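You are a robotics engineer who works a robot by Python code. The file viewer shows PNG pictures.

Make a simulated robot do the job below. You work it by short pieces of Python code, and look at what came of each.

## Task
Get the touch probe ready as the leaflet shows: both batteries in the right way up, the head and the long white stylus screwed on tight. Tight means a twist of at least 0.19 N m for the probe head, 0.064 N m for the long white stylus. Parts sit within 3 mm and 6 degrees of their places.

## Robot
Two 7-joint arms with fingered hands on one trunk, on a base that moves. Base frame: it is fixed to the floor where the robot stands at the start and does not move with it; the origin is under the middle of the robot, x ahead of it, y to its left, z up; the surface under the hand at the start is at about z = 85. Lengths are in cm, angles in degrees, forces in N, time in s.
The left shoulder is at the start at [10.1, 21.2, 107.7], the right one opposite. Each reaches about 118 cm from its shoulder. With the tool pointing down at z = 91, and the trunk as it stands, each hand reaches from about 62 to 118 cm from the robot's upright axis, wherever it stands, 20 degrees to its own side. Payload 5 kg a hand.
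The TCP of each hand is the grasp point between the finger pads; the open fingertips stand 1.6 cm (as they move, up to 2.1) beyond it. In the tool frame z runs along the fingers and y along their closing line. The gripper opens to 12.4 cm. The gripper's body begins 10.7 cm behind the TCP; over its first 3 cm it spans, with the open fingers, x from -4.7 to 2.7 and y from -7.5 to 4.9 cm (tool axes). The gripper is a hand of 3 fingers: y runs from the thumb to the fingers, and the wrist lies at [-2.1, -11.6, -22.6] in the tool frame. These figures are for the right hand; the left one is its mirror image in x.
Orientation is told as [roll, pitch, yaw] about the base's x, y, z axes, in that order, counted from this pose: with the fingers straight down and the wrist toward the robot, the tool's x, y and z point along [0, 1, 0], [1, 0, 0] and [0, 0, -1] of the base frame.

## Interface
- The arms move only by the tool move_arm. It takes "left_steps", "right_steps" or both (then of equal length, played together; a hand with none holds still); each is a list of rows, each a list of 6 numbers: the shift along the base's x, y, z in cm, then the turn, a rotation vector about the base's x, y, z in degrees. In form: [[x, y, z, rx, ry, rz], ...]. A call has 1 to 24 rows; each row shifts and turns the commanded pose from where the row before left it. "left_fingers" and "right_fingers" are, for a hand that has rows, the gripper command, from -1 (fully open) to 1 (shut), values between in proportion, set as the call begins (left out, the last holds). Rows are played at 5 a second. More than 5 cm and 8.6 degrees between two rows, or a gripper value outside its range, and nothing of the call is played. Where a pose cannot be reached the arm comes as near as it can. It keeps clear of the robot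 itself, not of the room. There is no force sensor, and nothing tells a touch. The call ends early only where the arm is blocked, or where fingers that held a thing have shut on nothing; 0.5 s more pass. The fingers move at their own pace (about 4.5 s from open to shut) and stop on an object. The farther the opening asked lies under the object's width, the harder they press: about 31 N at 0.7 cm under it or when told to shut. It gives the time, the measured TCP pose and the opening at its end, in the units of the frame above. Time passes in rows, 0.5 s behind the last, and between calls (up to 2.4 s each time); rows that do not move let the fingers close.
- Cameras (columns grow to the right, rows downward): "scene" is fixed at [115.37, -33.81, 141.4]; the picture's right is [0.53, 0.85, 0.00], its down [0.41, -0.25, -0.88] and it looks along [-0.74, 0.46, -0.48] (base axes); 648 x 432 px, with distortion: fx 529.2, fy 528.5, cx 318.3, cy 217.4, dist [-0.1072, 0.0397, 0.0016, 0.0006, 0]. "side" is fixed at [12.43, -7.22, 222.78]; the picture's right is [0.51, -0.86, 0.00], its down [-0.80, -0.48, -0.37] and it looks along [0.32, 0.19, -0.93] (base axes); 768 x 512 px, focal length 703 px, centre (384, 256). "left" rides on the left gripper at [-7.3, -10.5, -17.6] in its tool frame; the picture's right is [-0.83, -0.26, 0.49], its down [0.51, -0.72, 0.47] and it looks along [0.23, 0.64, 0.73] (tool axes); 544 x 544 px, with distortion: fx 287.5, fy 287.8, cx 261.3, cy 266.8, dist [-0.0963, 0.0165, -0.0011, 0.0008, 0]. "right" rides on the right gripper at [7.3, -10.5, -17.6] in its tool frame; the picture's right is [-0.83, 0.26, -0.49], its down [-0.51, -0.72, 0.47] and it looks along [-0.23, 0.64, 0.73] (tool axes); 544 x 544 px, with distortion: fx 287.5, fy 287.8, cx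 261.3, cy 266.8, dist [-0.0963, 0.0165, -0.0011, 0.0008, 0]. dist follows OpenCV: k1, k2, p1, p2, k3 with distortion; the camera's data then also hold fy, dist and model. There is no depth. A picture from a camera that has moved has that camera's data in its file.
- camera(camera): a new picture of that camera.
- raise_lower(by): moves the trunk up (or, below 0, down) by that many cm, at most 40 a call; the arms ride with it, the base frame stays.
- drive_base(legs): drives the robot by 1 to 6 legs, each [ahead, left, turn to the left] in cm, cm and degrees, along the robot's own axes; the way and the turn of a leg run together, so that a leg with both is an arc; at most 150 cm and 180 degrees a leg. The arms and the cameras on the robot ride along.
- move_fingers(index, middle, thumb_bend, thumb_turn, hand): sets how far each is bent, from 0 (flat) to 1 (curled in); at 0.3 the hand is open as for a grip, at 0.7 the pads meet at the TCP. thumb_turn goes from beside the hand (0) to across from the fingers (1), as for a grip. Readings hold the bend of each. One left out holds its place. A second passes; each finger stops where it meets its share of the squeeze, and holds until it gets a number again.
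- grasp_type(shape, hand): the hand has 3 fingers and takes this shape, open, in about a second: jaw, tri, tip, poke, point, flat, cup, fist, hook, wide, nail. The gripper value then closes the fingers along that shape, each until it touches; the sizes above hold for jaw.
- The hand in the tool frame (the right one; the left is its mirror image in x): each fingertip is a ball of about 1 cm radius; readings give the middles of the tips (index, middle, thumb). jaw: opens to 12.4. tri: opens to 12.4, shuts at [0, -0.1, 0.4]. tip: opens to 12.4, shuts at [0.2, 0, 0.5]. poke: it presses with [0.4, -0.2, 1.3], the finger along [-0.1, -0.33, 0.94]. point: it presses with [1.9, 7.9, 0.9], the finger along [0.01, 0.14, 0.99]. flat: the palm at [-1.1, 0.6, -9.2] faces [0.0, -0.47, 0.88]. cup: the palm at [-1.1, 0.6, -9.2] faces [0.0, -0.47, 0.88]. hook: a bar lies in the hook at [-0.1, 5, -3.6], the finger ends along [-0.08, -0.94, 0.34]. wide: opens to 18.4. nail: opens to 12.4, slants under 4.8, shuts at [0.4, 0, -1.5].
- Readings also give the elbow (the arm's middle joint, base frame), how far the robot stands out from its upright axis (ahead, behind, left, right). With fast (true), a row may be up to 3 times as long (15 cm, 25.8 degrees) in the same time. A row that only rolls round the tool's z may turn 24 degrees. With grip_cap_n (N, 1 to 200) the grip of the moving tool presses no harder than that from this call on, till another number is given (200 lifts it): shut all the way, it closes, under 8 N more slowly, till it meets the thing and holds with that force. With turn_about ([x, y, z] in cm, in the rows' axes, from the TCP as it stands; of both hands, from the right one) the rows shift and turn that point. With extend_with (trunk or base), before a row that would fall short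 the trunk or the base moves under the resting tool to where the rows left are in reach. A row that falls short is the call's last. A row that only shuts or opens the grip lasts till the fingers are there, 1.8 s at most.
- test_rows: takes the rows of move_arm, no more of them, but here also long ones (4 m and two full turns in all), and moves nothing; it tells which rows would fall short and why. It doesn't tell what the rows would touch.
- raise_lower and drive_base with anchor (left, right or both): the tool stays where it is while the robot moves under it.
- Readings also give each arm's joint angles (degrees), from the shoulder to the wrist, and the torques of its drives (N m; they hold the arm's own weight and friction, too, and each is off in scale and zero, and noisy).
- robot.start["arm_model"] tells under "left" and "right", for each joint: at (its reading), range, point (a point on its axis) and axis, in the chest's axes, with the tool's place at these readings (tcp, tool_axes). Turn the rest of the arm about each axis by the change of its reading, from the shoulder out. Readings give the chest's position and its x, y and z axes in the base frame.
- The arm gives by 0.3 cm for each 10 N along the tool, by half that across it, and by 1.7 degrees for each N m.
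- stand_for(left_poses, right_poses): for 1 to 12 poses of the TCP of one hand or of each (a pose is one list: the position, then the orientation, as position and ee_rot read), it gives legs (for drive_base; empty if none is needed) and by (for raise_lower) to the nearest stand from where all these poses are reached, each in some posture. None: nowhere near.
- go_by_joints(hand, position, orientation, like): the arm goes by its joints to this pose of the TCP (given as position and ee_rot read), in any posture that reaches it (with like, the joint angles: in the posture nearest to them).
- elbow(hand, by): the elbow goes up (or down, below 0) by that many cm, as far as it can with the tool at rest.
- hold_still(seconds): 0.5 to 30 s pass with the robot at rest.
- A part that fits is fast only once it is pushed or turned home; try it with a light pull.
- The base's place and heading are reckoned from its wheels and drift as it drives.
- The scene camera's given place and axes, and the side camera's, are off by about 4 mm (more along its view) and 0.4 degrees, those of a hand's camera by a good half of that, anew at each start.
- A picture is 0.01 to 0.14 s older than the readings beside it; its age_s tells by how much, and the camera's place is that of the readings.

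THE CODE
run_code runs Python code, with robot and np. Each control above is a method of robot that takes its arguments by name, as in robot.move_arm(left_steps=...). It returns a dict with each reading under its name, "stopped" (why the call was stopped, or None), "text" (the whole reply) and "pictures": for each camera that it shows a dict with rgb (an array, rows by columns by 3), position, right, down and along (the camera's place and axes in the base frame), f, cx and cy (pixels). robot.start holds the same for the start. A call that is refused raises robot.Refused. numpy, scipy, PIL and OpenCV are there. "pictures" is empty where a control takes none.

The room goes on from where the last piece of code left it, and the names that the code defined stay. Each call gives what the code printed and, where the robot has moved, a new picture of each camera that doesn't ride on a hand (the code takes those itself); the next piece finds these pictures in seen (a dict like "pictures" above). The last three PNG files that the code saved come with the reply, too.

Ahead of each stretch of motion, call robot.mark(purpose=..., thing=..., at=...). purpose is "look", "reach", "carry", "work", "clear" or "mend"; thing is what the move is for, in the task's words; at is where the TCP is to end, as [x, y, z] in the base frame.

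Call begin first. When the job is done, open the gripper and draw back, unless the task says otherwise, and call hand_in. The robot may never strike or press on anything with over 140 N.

Request:
begin()

```text
The code runs in /workdir/runs/start0.
time_s: 0.0
left_position: [53.23, 44.48, 113.93]
left_ee_rot: [0.1, 0.0, 0.0]
left_width: 12.38
left_shape: jaw
left_bend: [0.3, 0.3, 0.3, 0.97]
left_fingertips: [[-0.92, 7.14, 0.37], [1.59, 7.14, 0.51], [0.0, -7.27, 0.29]]
left_joint angles: [47.0, 91.8, 31.0, 123.9, 93.8, -92.7, 34.9]
left_joint torques: [13.89, 31.43, 12.88, -6.03, -0.97, 1.28, 0.04]
left_elbow: [12.45, 69.11, 111.63]
right_position: [68.07, -13.11, 110.27]
right_ee_rot: [0.1, 0.0, 0.0]
right_width: 12.36
right_shape: jaw
right_bend: [0.3, 0.3, 0.3, 0.97]
right_fingertips: [[0.85, 7.15, 0.37], [-1.66, 7.21, 0.57], [-0.08, -7.14, 0.23]]
right_joint angles: [121.3, 40.2, -48.4, 118.8, -113.8, 113.1, -118.0]
right_joint torques: [31.65, 0.65, 16.24, -7.45, -0.39, -0.52, 0.5]
right_elbow: [48.38, -50.14, 106.52]
trunk travel left (down, up): [-26.6, 29.8]
robot x, y, heading: [0.01, -0.05, 0.1]
stands out: [77.7, 29.8, 77.1, 59.3]
chest position: [8.48, -0.04, 108.99]
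chest axes: [[0.8028, 0.0, -0.5962], [0.0, 1.0, 0.0], [0.5962, 0.0, 0.8028]]
at 0 s; pictures: scene, side
```

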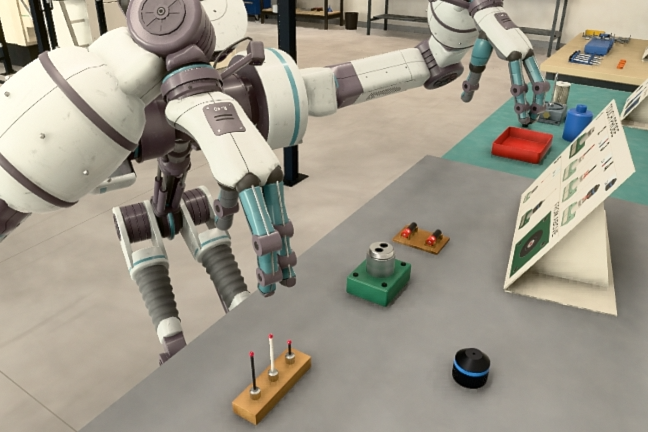

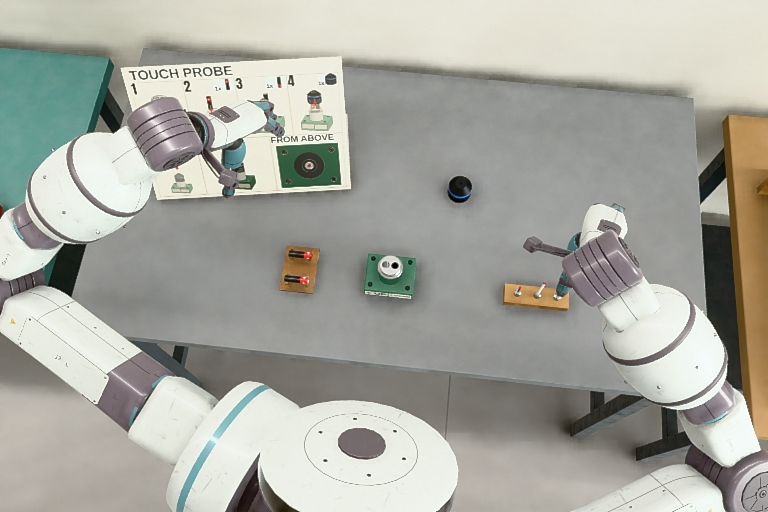

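```python
from PIL import Image
import cv2, json
print({k:(v if k not in('pictures','text') else '...') for k,v in robot.start.items()})
P={}
for c in ['scene','side','left','right']:
    r=robot.camera(camera=c)
    P[c]=r['pictures'][c]
    print(c,{k:v for k,v in P[c].items() if k!='rgb'})
Image.fromarray(P['left']['rgb']).resize((1088,1088),Image.LANCZOS).save('l.png')
Image.fromarray(P['right']['rgb']).resize((1088,1088),Image.LANCZOS).save('r.png')
Image.fromarray(P['side']['rgb'][40:220,110:370]).resize((1300,900),Image.LANCZOS).save('s.png')
```

```text
{'stopped': None, 'text': '...', 'time_s': 0.0, 'left_position': [53.23, 44.48, 113.93], 'left_ee_rot': [0.1, 0.0, 0.0], 'left_width': 12.38, 'left_shape': 'jaw', 'left_bend': [0.3, 0.3, 0.3, 0.97], 'left_fingertips': [[-0.92, 7.14, 0.37], [1.59, 7.14, 0.51], [0.0, -7.27, 0.29]], 'left_joint angles': [47.0, 91.8, 31.0, 123.9, 93.8, -92.7, 34.9], 'left_joint torques': [13.89, 31.43, 12.88, -6.03, -0.97, 1.28, 0.04], 'left_elbow': [12.45, 69.11, 111.63], 'right_position': [68.07, -13.11, 110.27], 'right_ee_rot': [0.1, 0.0, 0.0], 'right_width': 12.36, 'right_shape': 'jaw', 'right_bend': [0.3, 0.3, 0.3, 0.97], 'right_fingertips': [[0.85, 7.15, 0.37], [-1.66, 7.21, 0.57], [-0.08, -7.14, 0.23]], 'right_joint angles': [121.3, 40.2, -48.4, 118.8, -113.8, 113.1, -118.0], 'right_joint torques': [31.65, 0.65, 16.24, -7.45, -0.39, -0.52, 0.5], 'right_elbow': [48.38, -50.14, 106.52], 'trunk travel left (down, up)': [-26.6, 29.8], 'robot x, y, heading': [0.01, -0.05, 0.1], 'stands out': [77.7, 29.8, 77.1, 59.3], 'chest position': [8.48, -0.04, 108.99], 'chest axes': [[0.8028, 0.0, -0.5962], [0.0, 1.0, 0.0], [0.5962, 0.0, 0.8028]], 'pictures': '...', 'arm_model': {'left': {'at': [47.01, 91.82, 31.02, 123.91, 93.83, -92.75, 34.87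], 'range': [[-66.0, 170.0], [-23.0, 147.0], [-147.0, 147.0], [2.0, 144.0], [-164.0, 164.0], [-115.0, 115.0], [-172.0, 172.0]], 'point': [[2.0, 12.79, 0.0], [2.0, 21.17, 0.0], [1.67, 35.52, 0.31], [1.63, 68.93, 4.55], [4.6, 63.8, 17.87], [10.16, 46.65, 41.89], [15.44, 46.65, 40.33]], 'axis': [[0.0, -1.0, 0.0], [0.6819, 0.0, 0.7315], [0.0233, -0.9995, -0.0217], [0.9779, 0.0273, -0.2071], [-0.1853, 0.5712, -0.7996], [-0.1615, -0.8204, -0.5486], [-0.9593, 0.0001, 0.2823]], 'slides': [False, False, False, False, False, False, False], 'tcp': [32.9, 44.52, 30.69], 'tool_axes': [[0.0001, 1.0, 0.0001], [0.8028, -0.0001, 0.5962], [0.5962, 0.0, -0.8028]]}, 'right': {'at': [121.3, 40.18, -48.44, 118.83, -113.79, 113.15, -117.98], 'range': [[-66.0, 170.0], [-23.0, 147.0], [-147.0, 147.0], [2.0, 144.0], [-164.0, 164.0], [-115.0, 115.0], [-172.0, 172.0]], 'point': [[2.0, -12.8, 0.0], [2.0, -21.17, 0.0], [11.37, -30.43, 5.7], [33.47, -49.99, 21.92], [32.04, -39.55, 32.01], [24.37, -15.17, 47.77], [29.64, -15.17, 46.22]], 'axis': [[0.0, -1.0, 0.0], [0.5195, 0.0, -0.8545], [0.6528, -0.6452, 0.3969], [-0.7545, -0.5069, 0.4169], [-0.2554, 0.8119, 0.5249], [-0.2488, 0.4695, -0.8472], [0.9595, -0.0001, -0.2818]], 'slides': [False, False, False, False, False, False, False], 'tcp': [47.11, -13.04, 36.58], 'tool_axes': [[0.0002, 1.0, 0.0003], [0.8025, -0.0003, 0.5966], [0.5966, 0.0001, -0.8025]]}}}
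scene {'position': array([115.37, -33.81, 141.4 ]), 'right': array([0.5277, 0.8495, 0.    ]), 'down': array([ 0.4091, -0.2542, -0.8764]), 'along': array([-0.7444,  0.4624, -0.4817]), 'f': 529.2, 'cx': 318.3, 'cy': 217.4, 'fy': 528.5, 'dist': array([-0.1072,  0.0397,  0.0016,  0.0006,  0.    ]), 'model': 'radial', 'age_s': 0.047}
side {'position': array([ 12.43,  -7.22, 222.78]), 'right': array([ 0.5116, -0.8592,  0.    ]), 'down': array([-0.7989, -0.4756, -0.3681]), 'along': array([ 0.3163,  0.1883, -0.9298]), 'f': 703.4, 'cx': 384.0, 'cy': 256.0, 'age_s': 0.032}
left {'position': array([ 42.6 ,  37.26, 131.54]), 'right': array([-0.2607, -0.8296, -0.4936]), 'down': array([-0.7217,  0.5072, -0.4711]), 'along': array([ 0.6413,  0.2333, -0.731 ]), 'f': 287.5, 'cx': 261.3, 'cy': 266.8, 'fy': 287.8, 'dist': array([-0.0963,  0.0165, -0.0011,  0.0008,  0.    ]), 'model': 'radial', 'age_s': 0.045}
right {'position': array([ 57.55,  -5.74, 127.94]), 'right': array([ 0.2615, -0.8296,  0.4934]), 'down': array([-0.7212, -0.5077, -0.4714]), 'along': array([ 0.6415, -0.2325, -0.731 ]), 'f': 287.5, 'cx': 261.3, 'cy': 266.8, 'fy': 287.8, 'dist': array([-0.0963,  0.0165, -0.0011,  0.0008,  0.    ]), 'model': 'radial', 'age_s': 0.024}
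at 0 s; pictures: l.png, r.png, s.png
```

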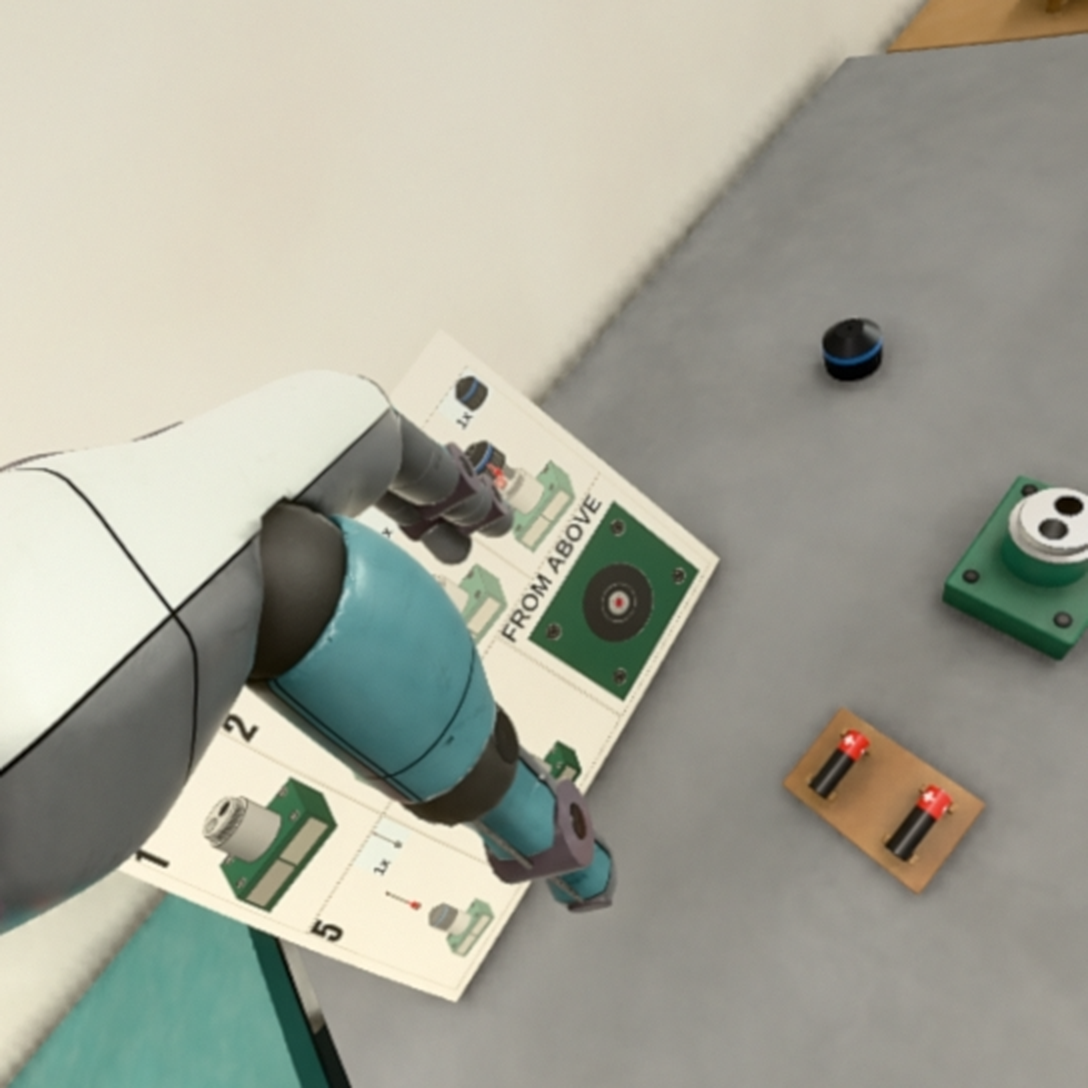

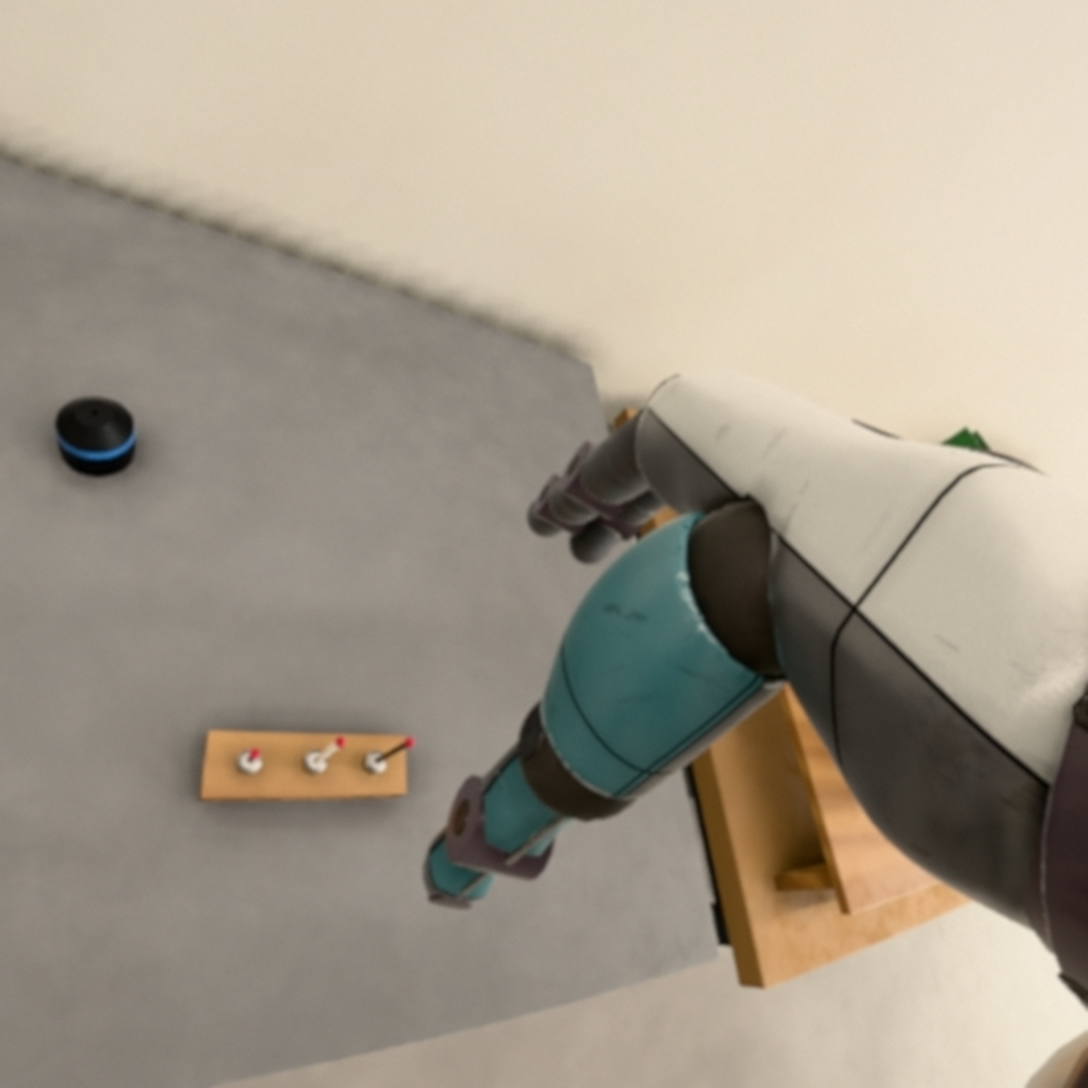

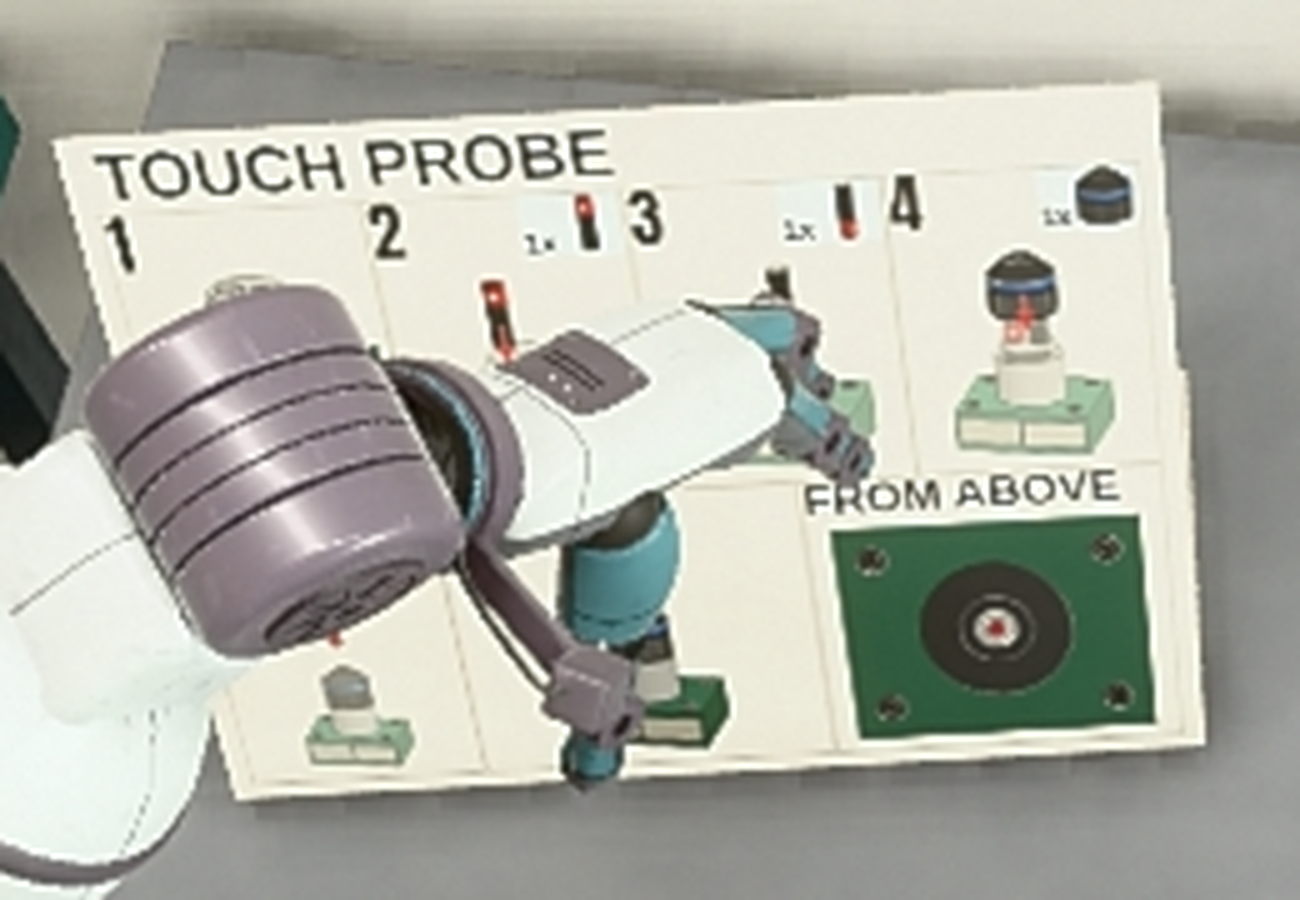

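```python
def crop(p,x0,y0,x1,y1,name,s=None,grid=True):
    from PIL import ImageDraw
    rgb=p['rgb'] if isinstance(p,dict) else p
    if s is None: s=max(1,int(1100/max(x1-x0,y1-y0)))
    im=Image.fromarray(np.ascontiguousarray(rgb[y0:y1,x0:x1]).astype(np.uint8)).resize(((x1-x0)*s,(y1-y0)*s),Image.BICUBIC)
    if grid:
        d=ImageDraw.Draw(im)
        st=10 if max(x1-x0,y1-y0)<160 else 20 if max(x1-x0,y1-y0)<320 else 50
        for x in range((x0//st+1)*st,x1,st):
            X=(x-x0+0.5)*s; d.line([X,0,X,8],fill=(255,255,0)); d.text((X+2,8),str(x),fill=(255,255,0))
        for y in range((y0//st+1)*st,y1,st):
            Y=(y-y0+0.5)*s; d.line([0,Y,8,Y],fill=(255,255,0)); d.text((10,Y-5),str(y),fill=(255,255,0))
    im.save(name); return im
def K(p): return np.array([[p['f'],0,p['cx']],[0,p.get('fy',p['f']),p['cy']],[0,0,1.]])
def Rc(p): return np.array([p['right'],p['down'],p['along']])
def ray(p,u,v):
    d=np.array(p.get('dist',np.zeros(5)),float)
    xy=cv2.undistortPointsIter(np.array([[[u,v]]],float),K(p),d,None,None,(3,50,1e-9))[0,0]
    r=Rc(p).T@np.array([xy[0],xy[1],1]); return r/np.linalg.norm(r)
def proj(p,X):
    X=np.atleast_2d(np.array(X,float)); Xc=(X-p['position'])@Rc(p).T
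    d=np.array(p.get('dist',np.zeros(5)),float)
    return cv2.projectPoints(Xc,np.zeros(3),np.zeros(3),K(p),d)[0][:,0,:]
def onz(p,u,v,z):
    r=ray(p,u,v); return p['position']+r*(z-p['position'][2])/r[2]
def tri(obs):
    A=np.zeros((3,3));b=np.zeros(3)
    for p,u,v in obs:
        r=ray(p,u,v);M=np.eye(3)-np.outer(r,r);A+=M;b+=M@p['position']
    X=np.linalg.solve(A,b)
    return X,[np.round(proj(p,X)[0]-[u,v],1) for p,u,v in obs]
def avg(c,n=6):
    ps=[robot.camera(camera=c)['pictures'][c] for i in range(n)]
    p=dict(ps[0]); p['rgb']=np.mean([q['rgb'].astype(float) for q in ps],0).round().astype(np.uint8); return p
P0={c:avg(c) for c in P}
print(robot.camera(camera='side').get('time_s'))
crop(P0['scene'],490,90,648,320,'a.png')
crop(P0['scene'],335,210,465,315,'b.png')
crop(P0['side'],270,230,430,310,'c.png',s=9)
```

```text
None
at 0 s; pictures: a.png, b.png, c.png
```

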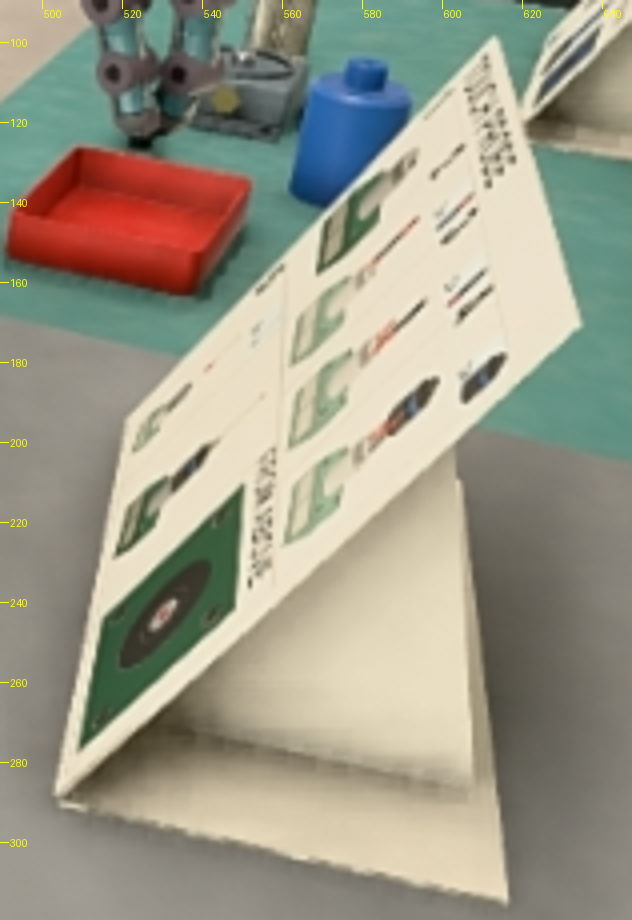

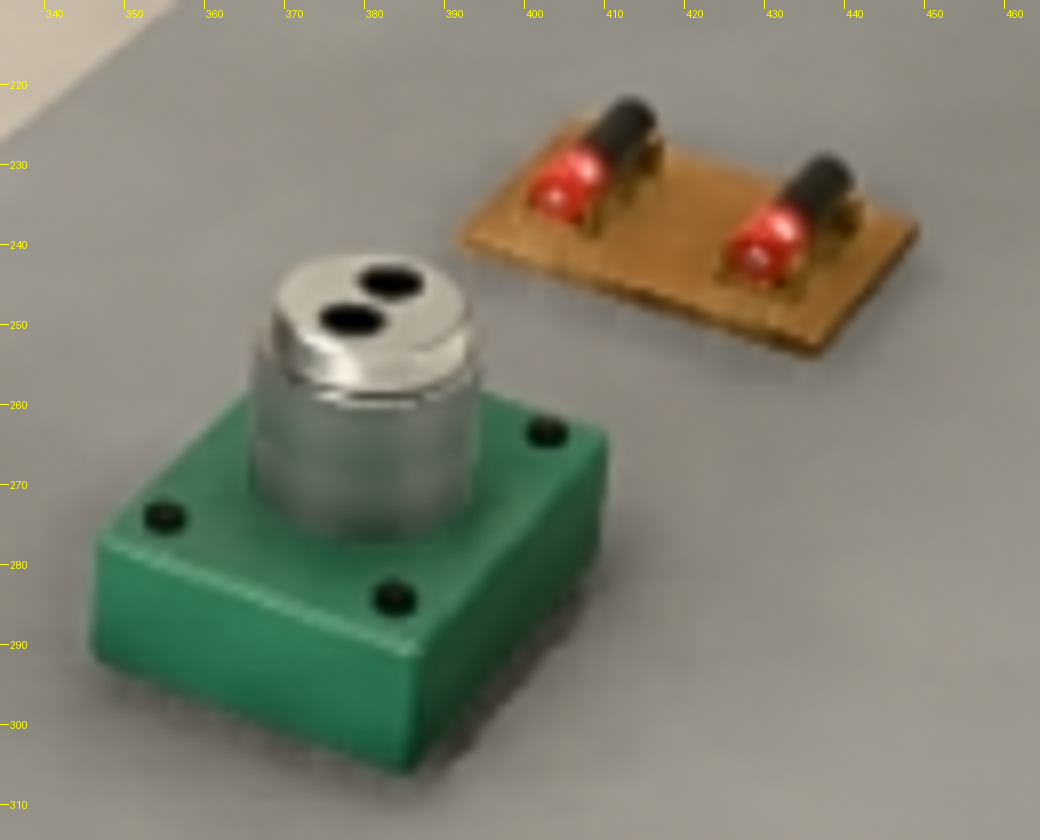

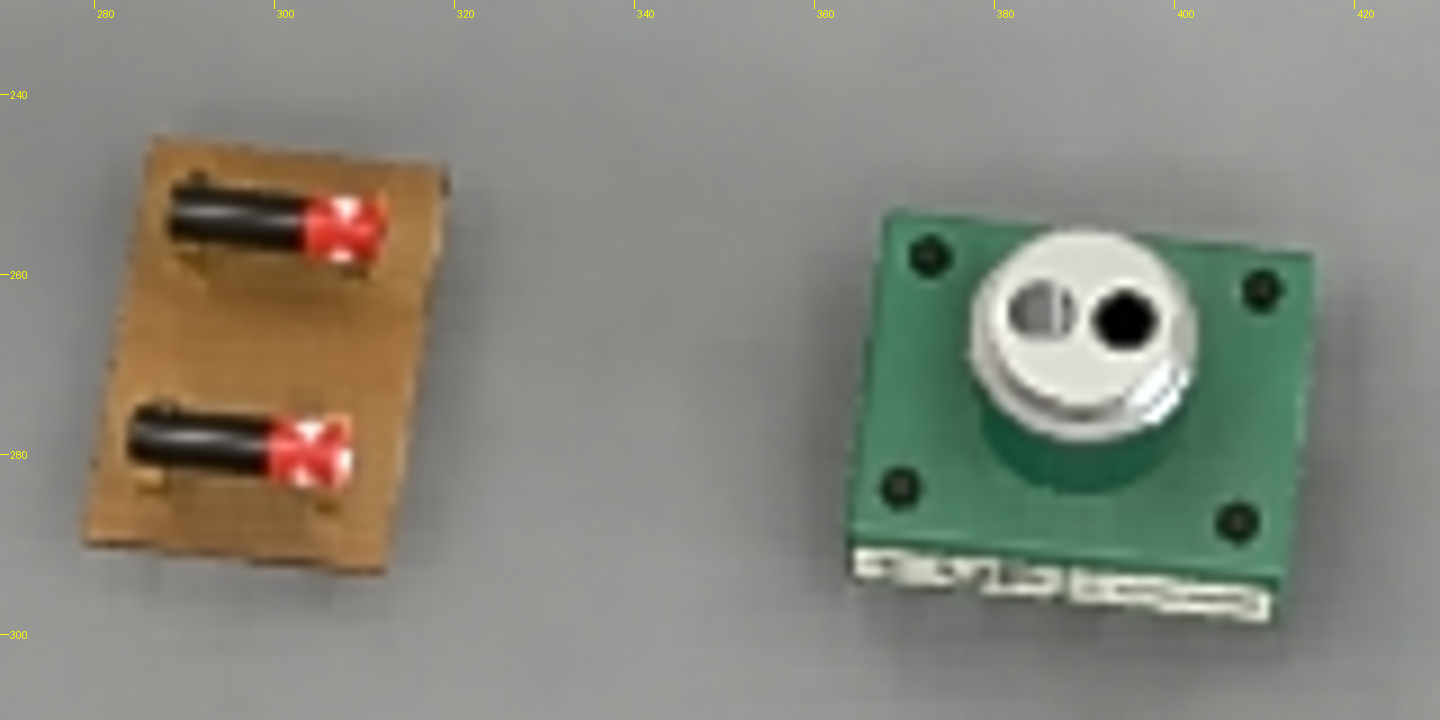

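```python
crop(P0['scene'],220,320,330,432,'a.png')
crop(P0['scene'],440,335,505,400,'b.png',s=12)
crop(P0['left'],380,220,544,460,'c.png',s=5)
```

```text
at 0 s; pictures: a.png, b.png, c.png
```

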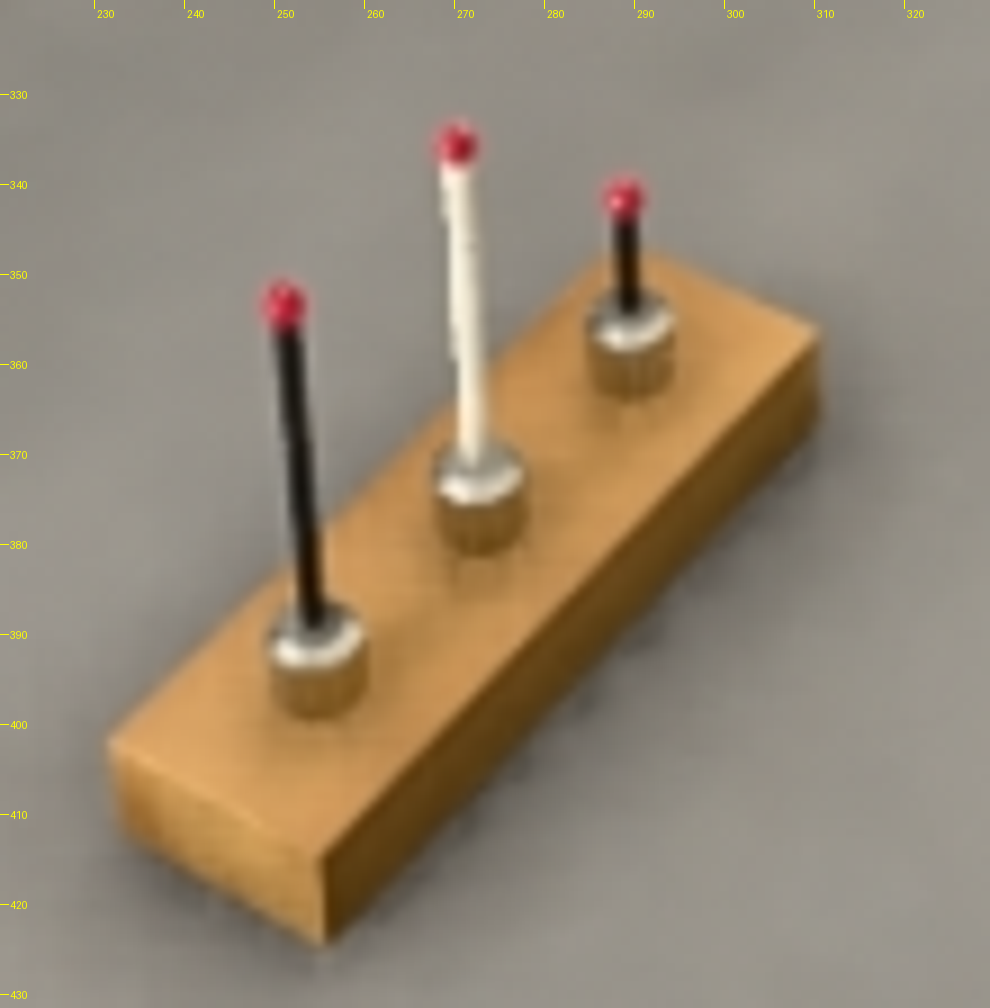

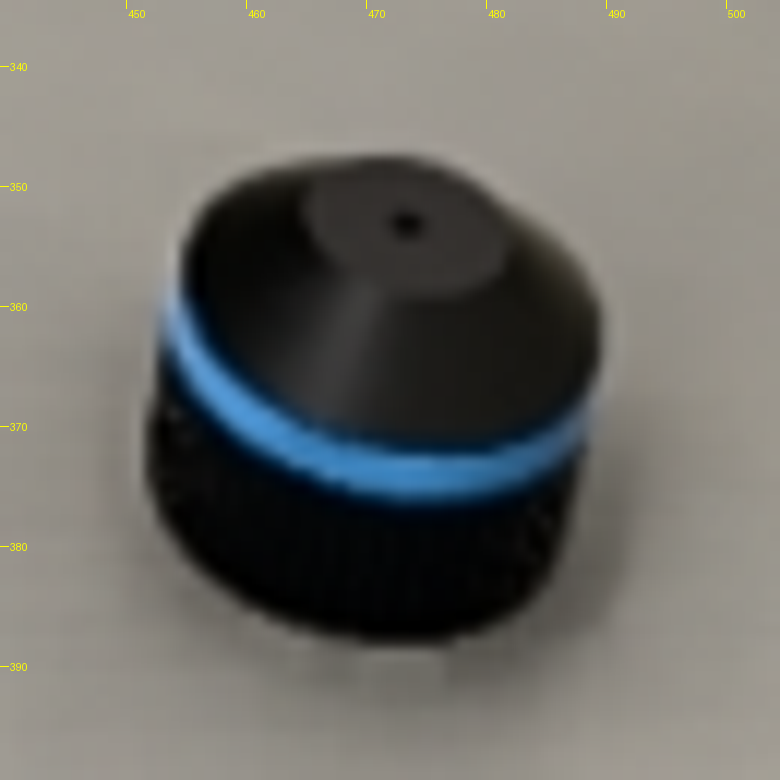

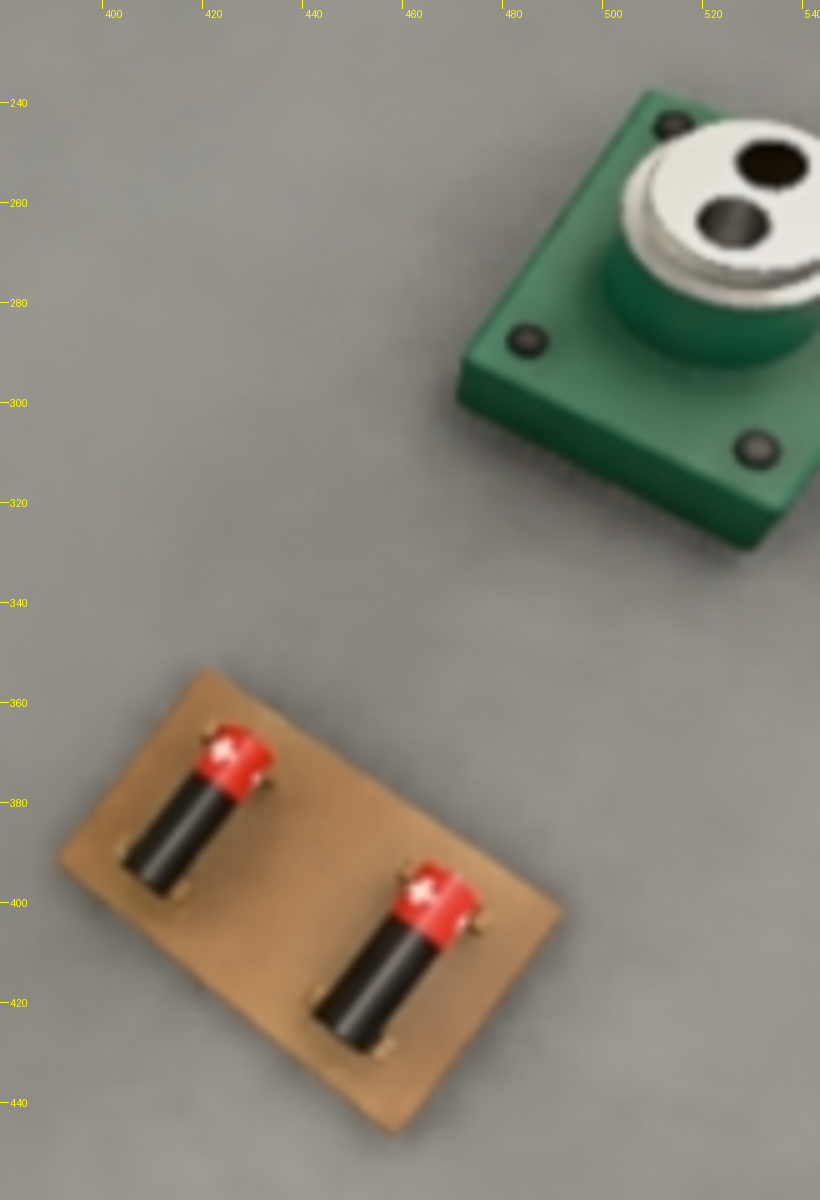

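```python
crop(P0['side'],430,165,590,325,'a.png',s=7)
crop(P0['right'],10,180,230,420,'b.png',s=5)
crop(P0['left'],50,150,370,510,'c.png',s=4)
```

```text
at 0 s; pictures: a.png, b.png, c.png
```

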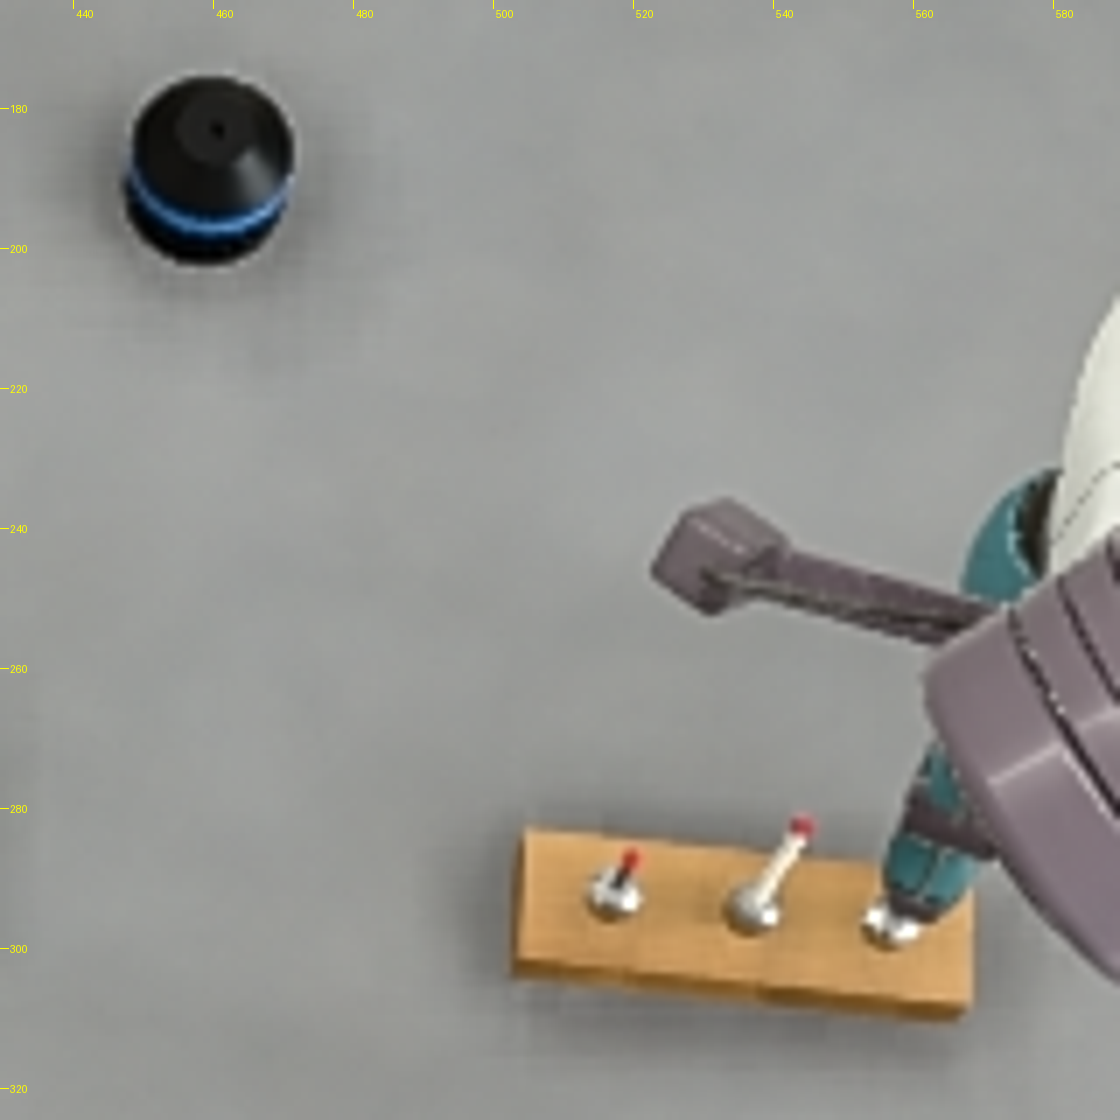

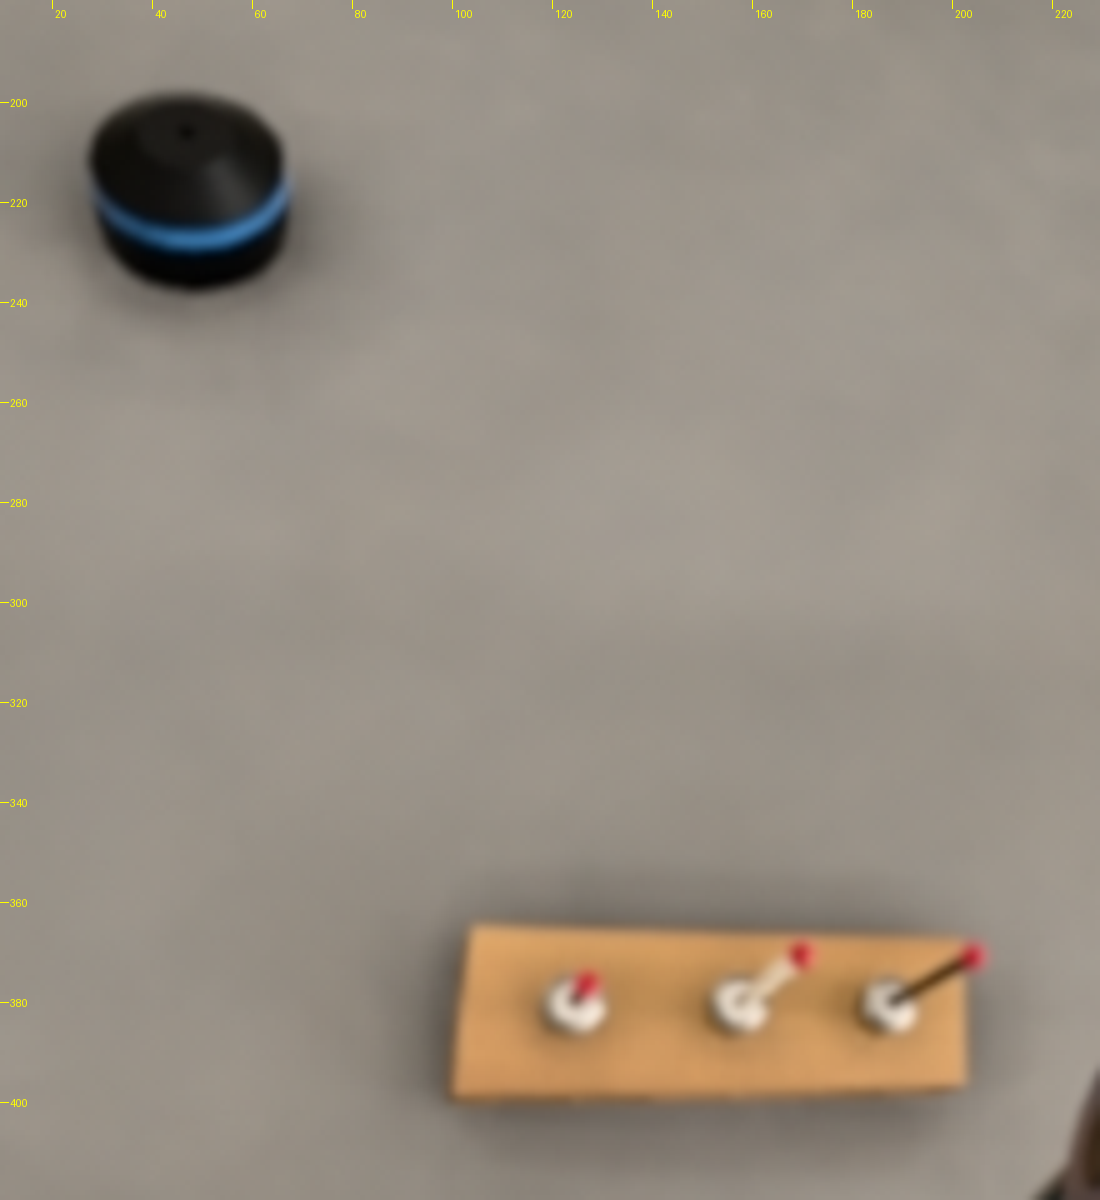

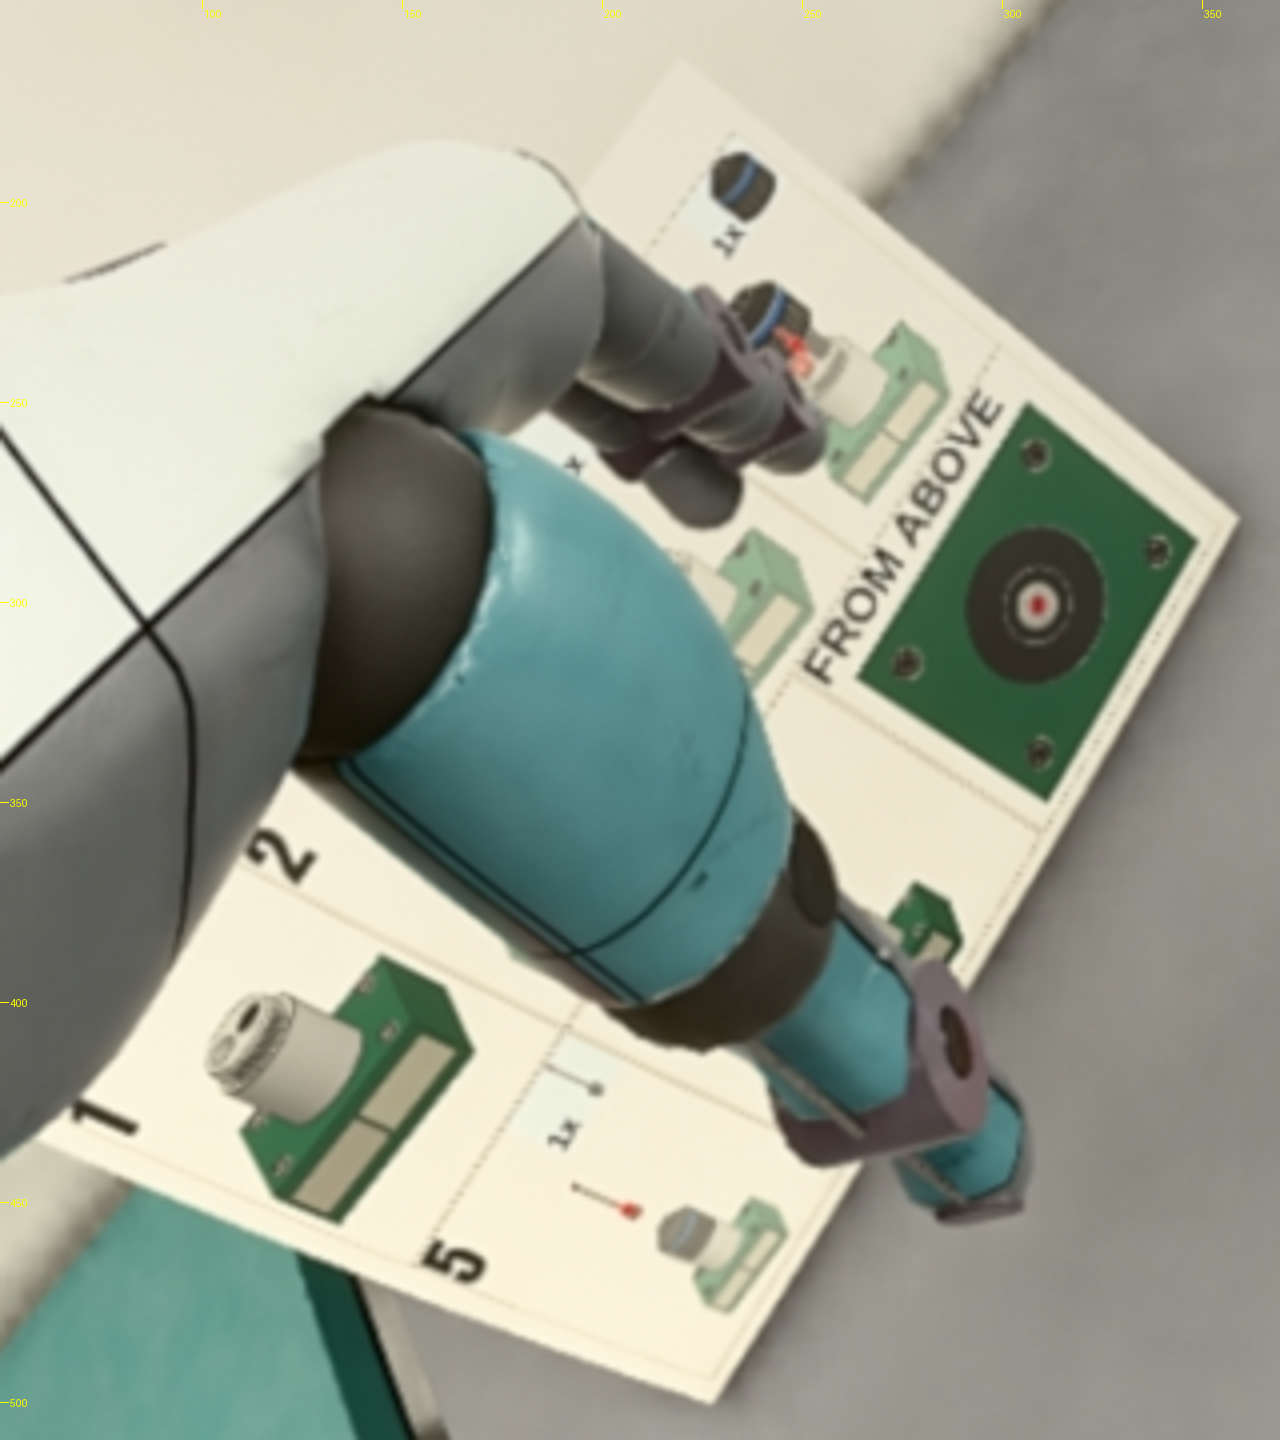

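```python
from scipy.spatial.transform import Rotation as Rot
from scipy.optimize import least_squares
np.set_printoptions(precision=2,suppress=True,linewidth=160)
OB={
'holeL':dict(scene=(383.4,244.75),side=(385.2,263.8),left=(526.1,264.1)),
'holeR':dict(scene=(378.5,249.5),side=(394.5,264.9),left=(533.9,252.3)),
'sBL':dict(side=(372.8,257.9),scene=(402.9,263.5),left=(484.9,287.7)),
'sBR':dict(side=(409.7,261.7),scene=(383.75,284.25)),
'sFL':dict(side=(369.5,283.6),left=(530.9,309.3)),
'sFR':dict(side=(406.9,287.6),scene=(355.1,274.25)),
'head':dict(scene=(473.3,353.2),side=(460.5,182.9),right=(46.9,205.9)),
'ballW':dict(scene=(270.3,335.6),side=(544.1,282.5),right=(169.5,370.3)),
'ballS':dict(scene=(288.8,341.6),side=(519.6,287.2),right=(126.9,376.1)),
'ballB':dict(scene=(250.9,353.4),right=(204.1,370.9)),
'bBL':dict(side=(286.4,244.7),scene=(449.3,237.6),left=(390.3,391.5)),
'bBR':dict(side=(319.2,247.9),scene=(436.8,253.1),left=(420.7,352.7)),
'bFR':dict(side=(312.4,292.8),scene=(391.6,238.6),left=(492.5,401.5)),
'bFL':dict(side=(278.5,289.7),left=(458.7,446.7)),
}
for k,o in OB.items():
    print(k,*tri([(P0[c],*uv) for c,uv in o.items()]))
def gam(p,g=0.5):
    return (255*(p['rgb']/255.)**g).astype(np.uint8)
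crop(gam(P0['left']),400,150,450,200,'a.png',s=16)
crop(P0['left'],385,345,500,455,'b.png',s=10)
crop(P0['scene'],388,215,452,260,'c.png',s=18)
```

```text
holeL [54.95 17.84 92.73] [array([3.5, 0.1]), array([-0.1,  2.2]), array([ 2.5, -1.7])]
holeR [55.73 16.14 92.72] [array([3.5, 0.2]), array([0. , 2.1]), array([ 2.6, -1.5])]
sBL [56.26 21.66 88.17] [array([-0.4,  2. ]), array([3.6, 0.2]), array([ 2.9, -1.5])]
sBR [59.48 14.43 88.52] [array([1.1, 1.8]), array([ 2.4, -0.7])]
sFL [51.38 19.55 87.99] [array([-0.6,  0.8]), array([-1. , -1.7])]
sFR [54.39 12.12 88.42] [array([1.2, 1.8]), array([ 2.4, -0.6])]
head [80.15 14.28 89.44] [array([ 3. , -1.7]), array([-0.4,  1.4]), array([2.7, 1.3])]
ballW [ 66.88 -10.71  94.34] [array([ 2.8, -0.6]), array([-0.5,  1.6]), array([ 3.1, -0.4])]
ballS [65.2  -7.06 90.33] [array([ 2.9, -0.9]), array([-0.5,  1.6]), array([ 3.5, -0.1])]
ballB [ 68.34 -14.43  94.06] [array([1.8, 0.1]), array([1.2, 1.5])]
bBL [50.33 39.68 85.05] [array([-1.1,  2.4]), array([ 3.9, -0.5]), array([ 3.6, -1.9])]
bBR [53.33 33.29 84.95] [array([-0.9,  2.4]), array([ 3.8, -0.2]), array([ 3. , -1.8])]
bFR [44.19 29.07 84.95] [array([-0.8,  2.5]), array([ 3.3, -0.1]), array([ 2.9, -2.4])]
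bFL [41.39 35.74 85.15] [array([-1.5,  0.6]), array([ 0.2, -3. ])]
at 0 s; pictures: a.png, b.png, c.png
```

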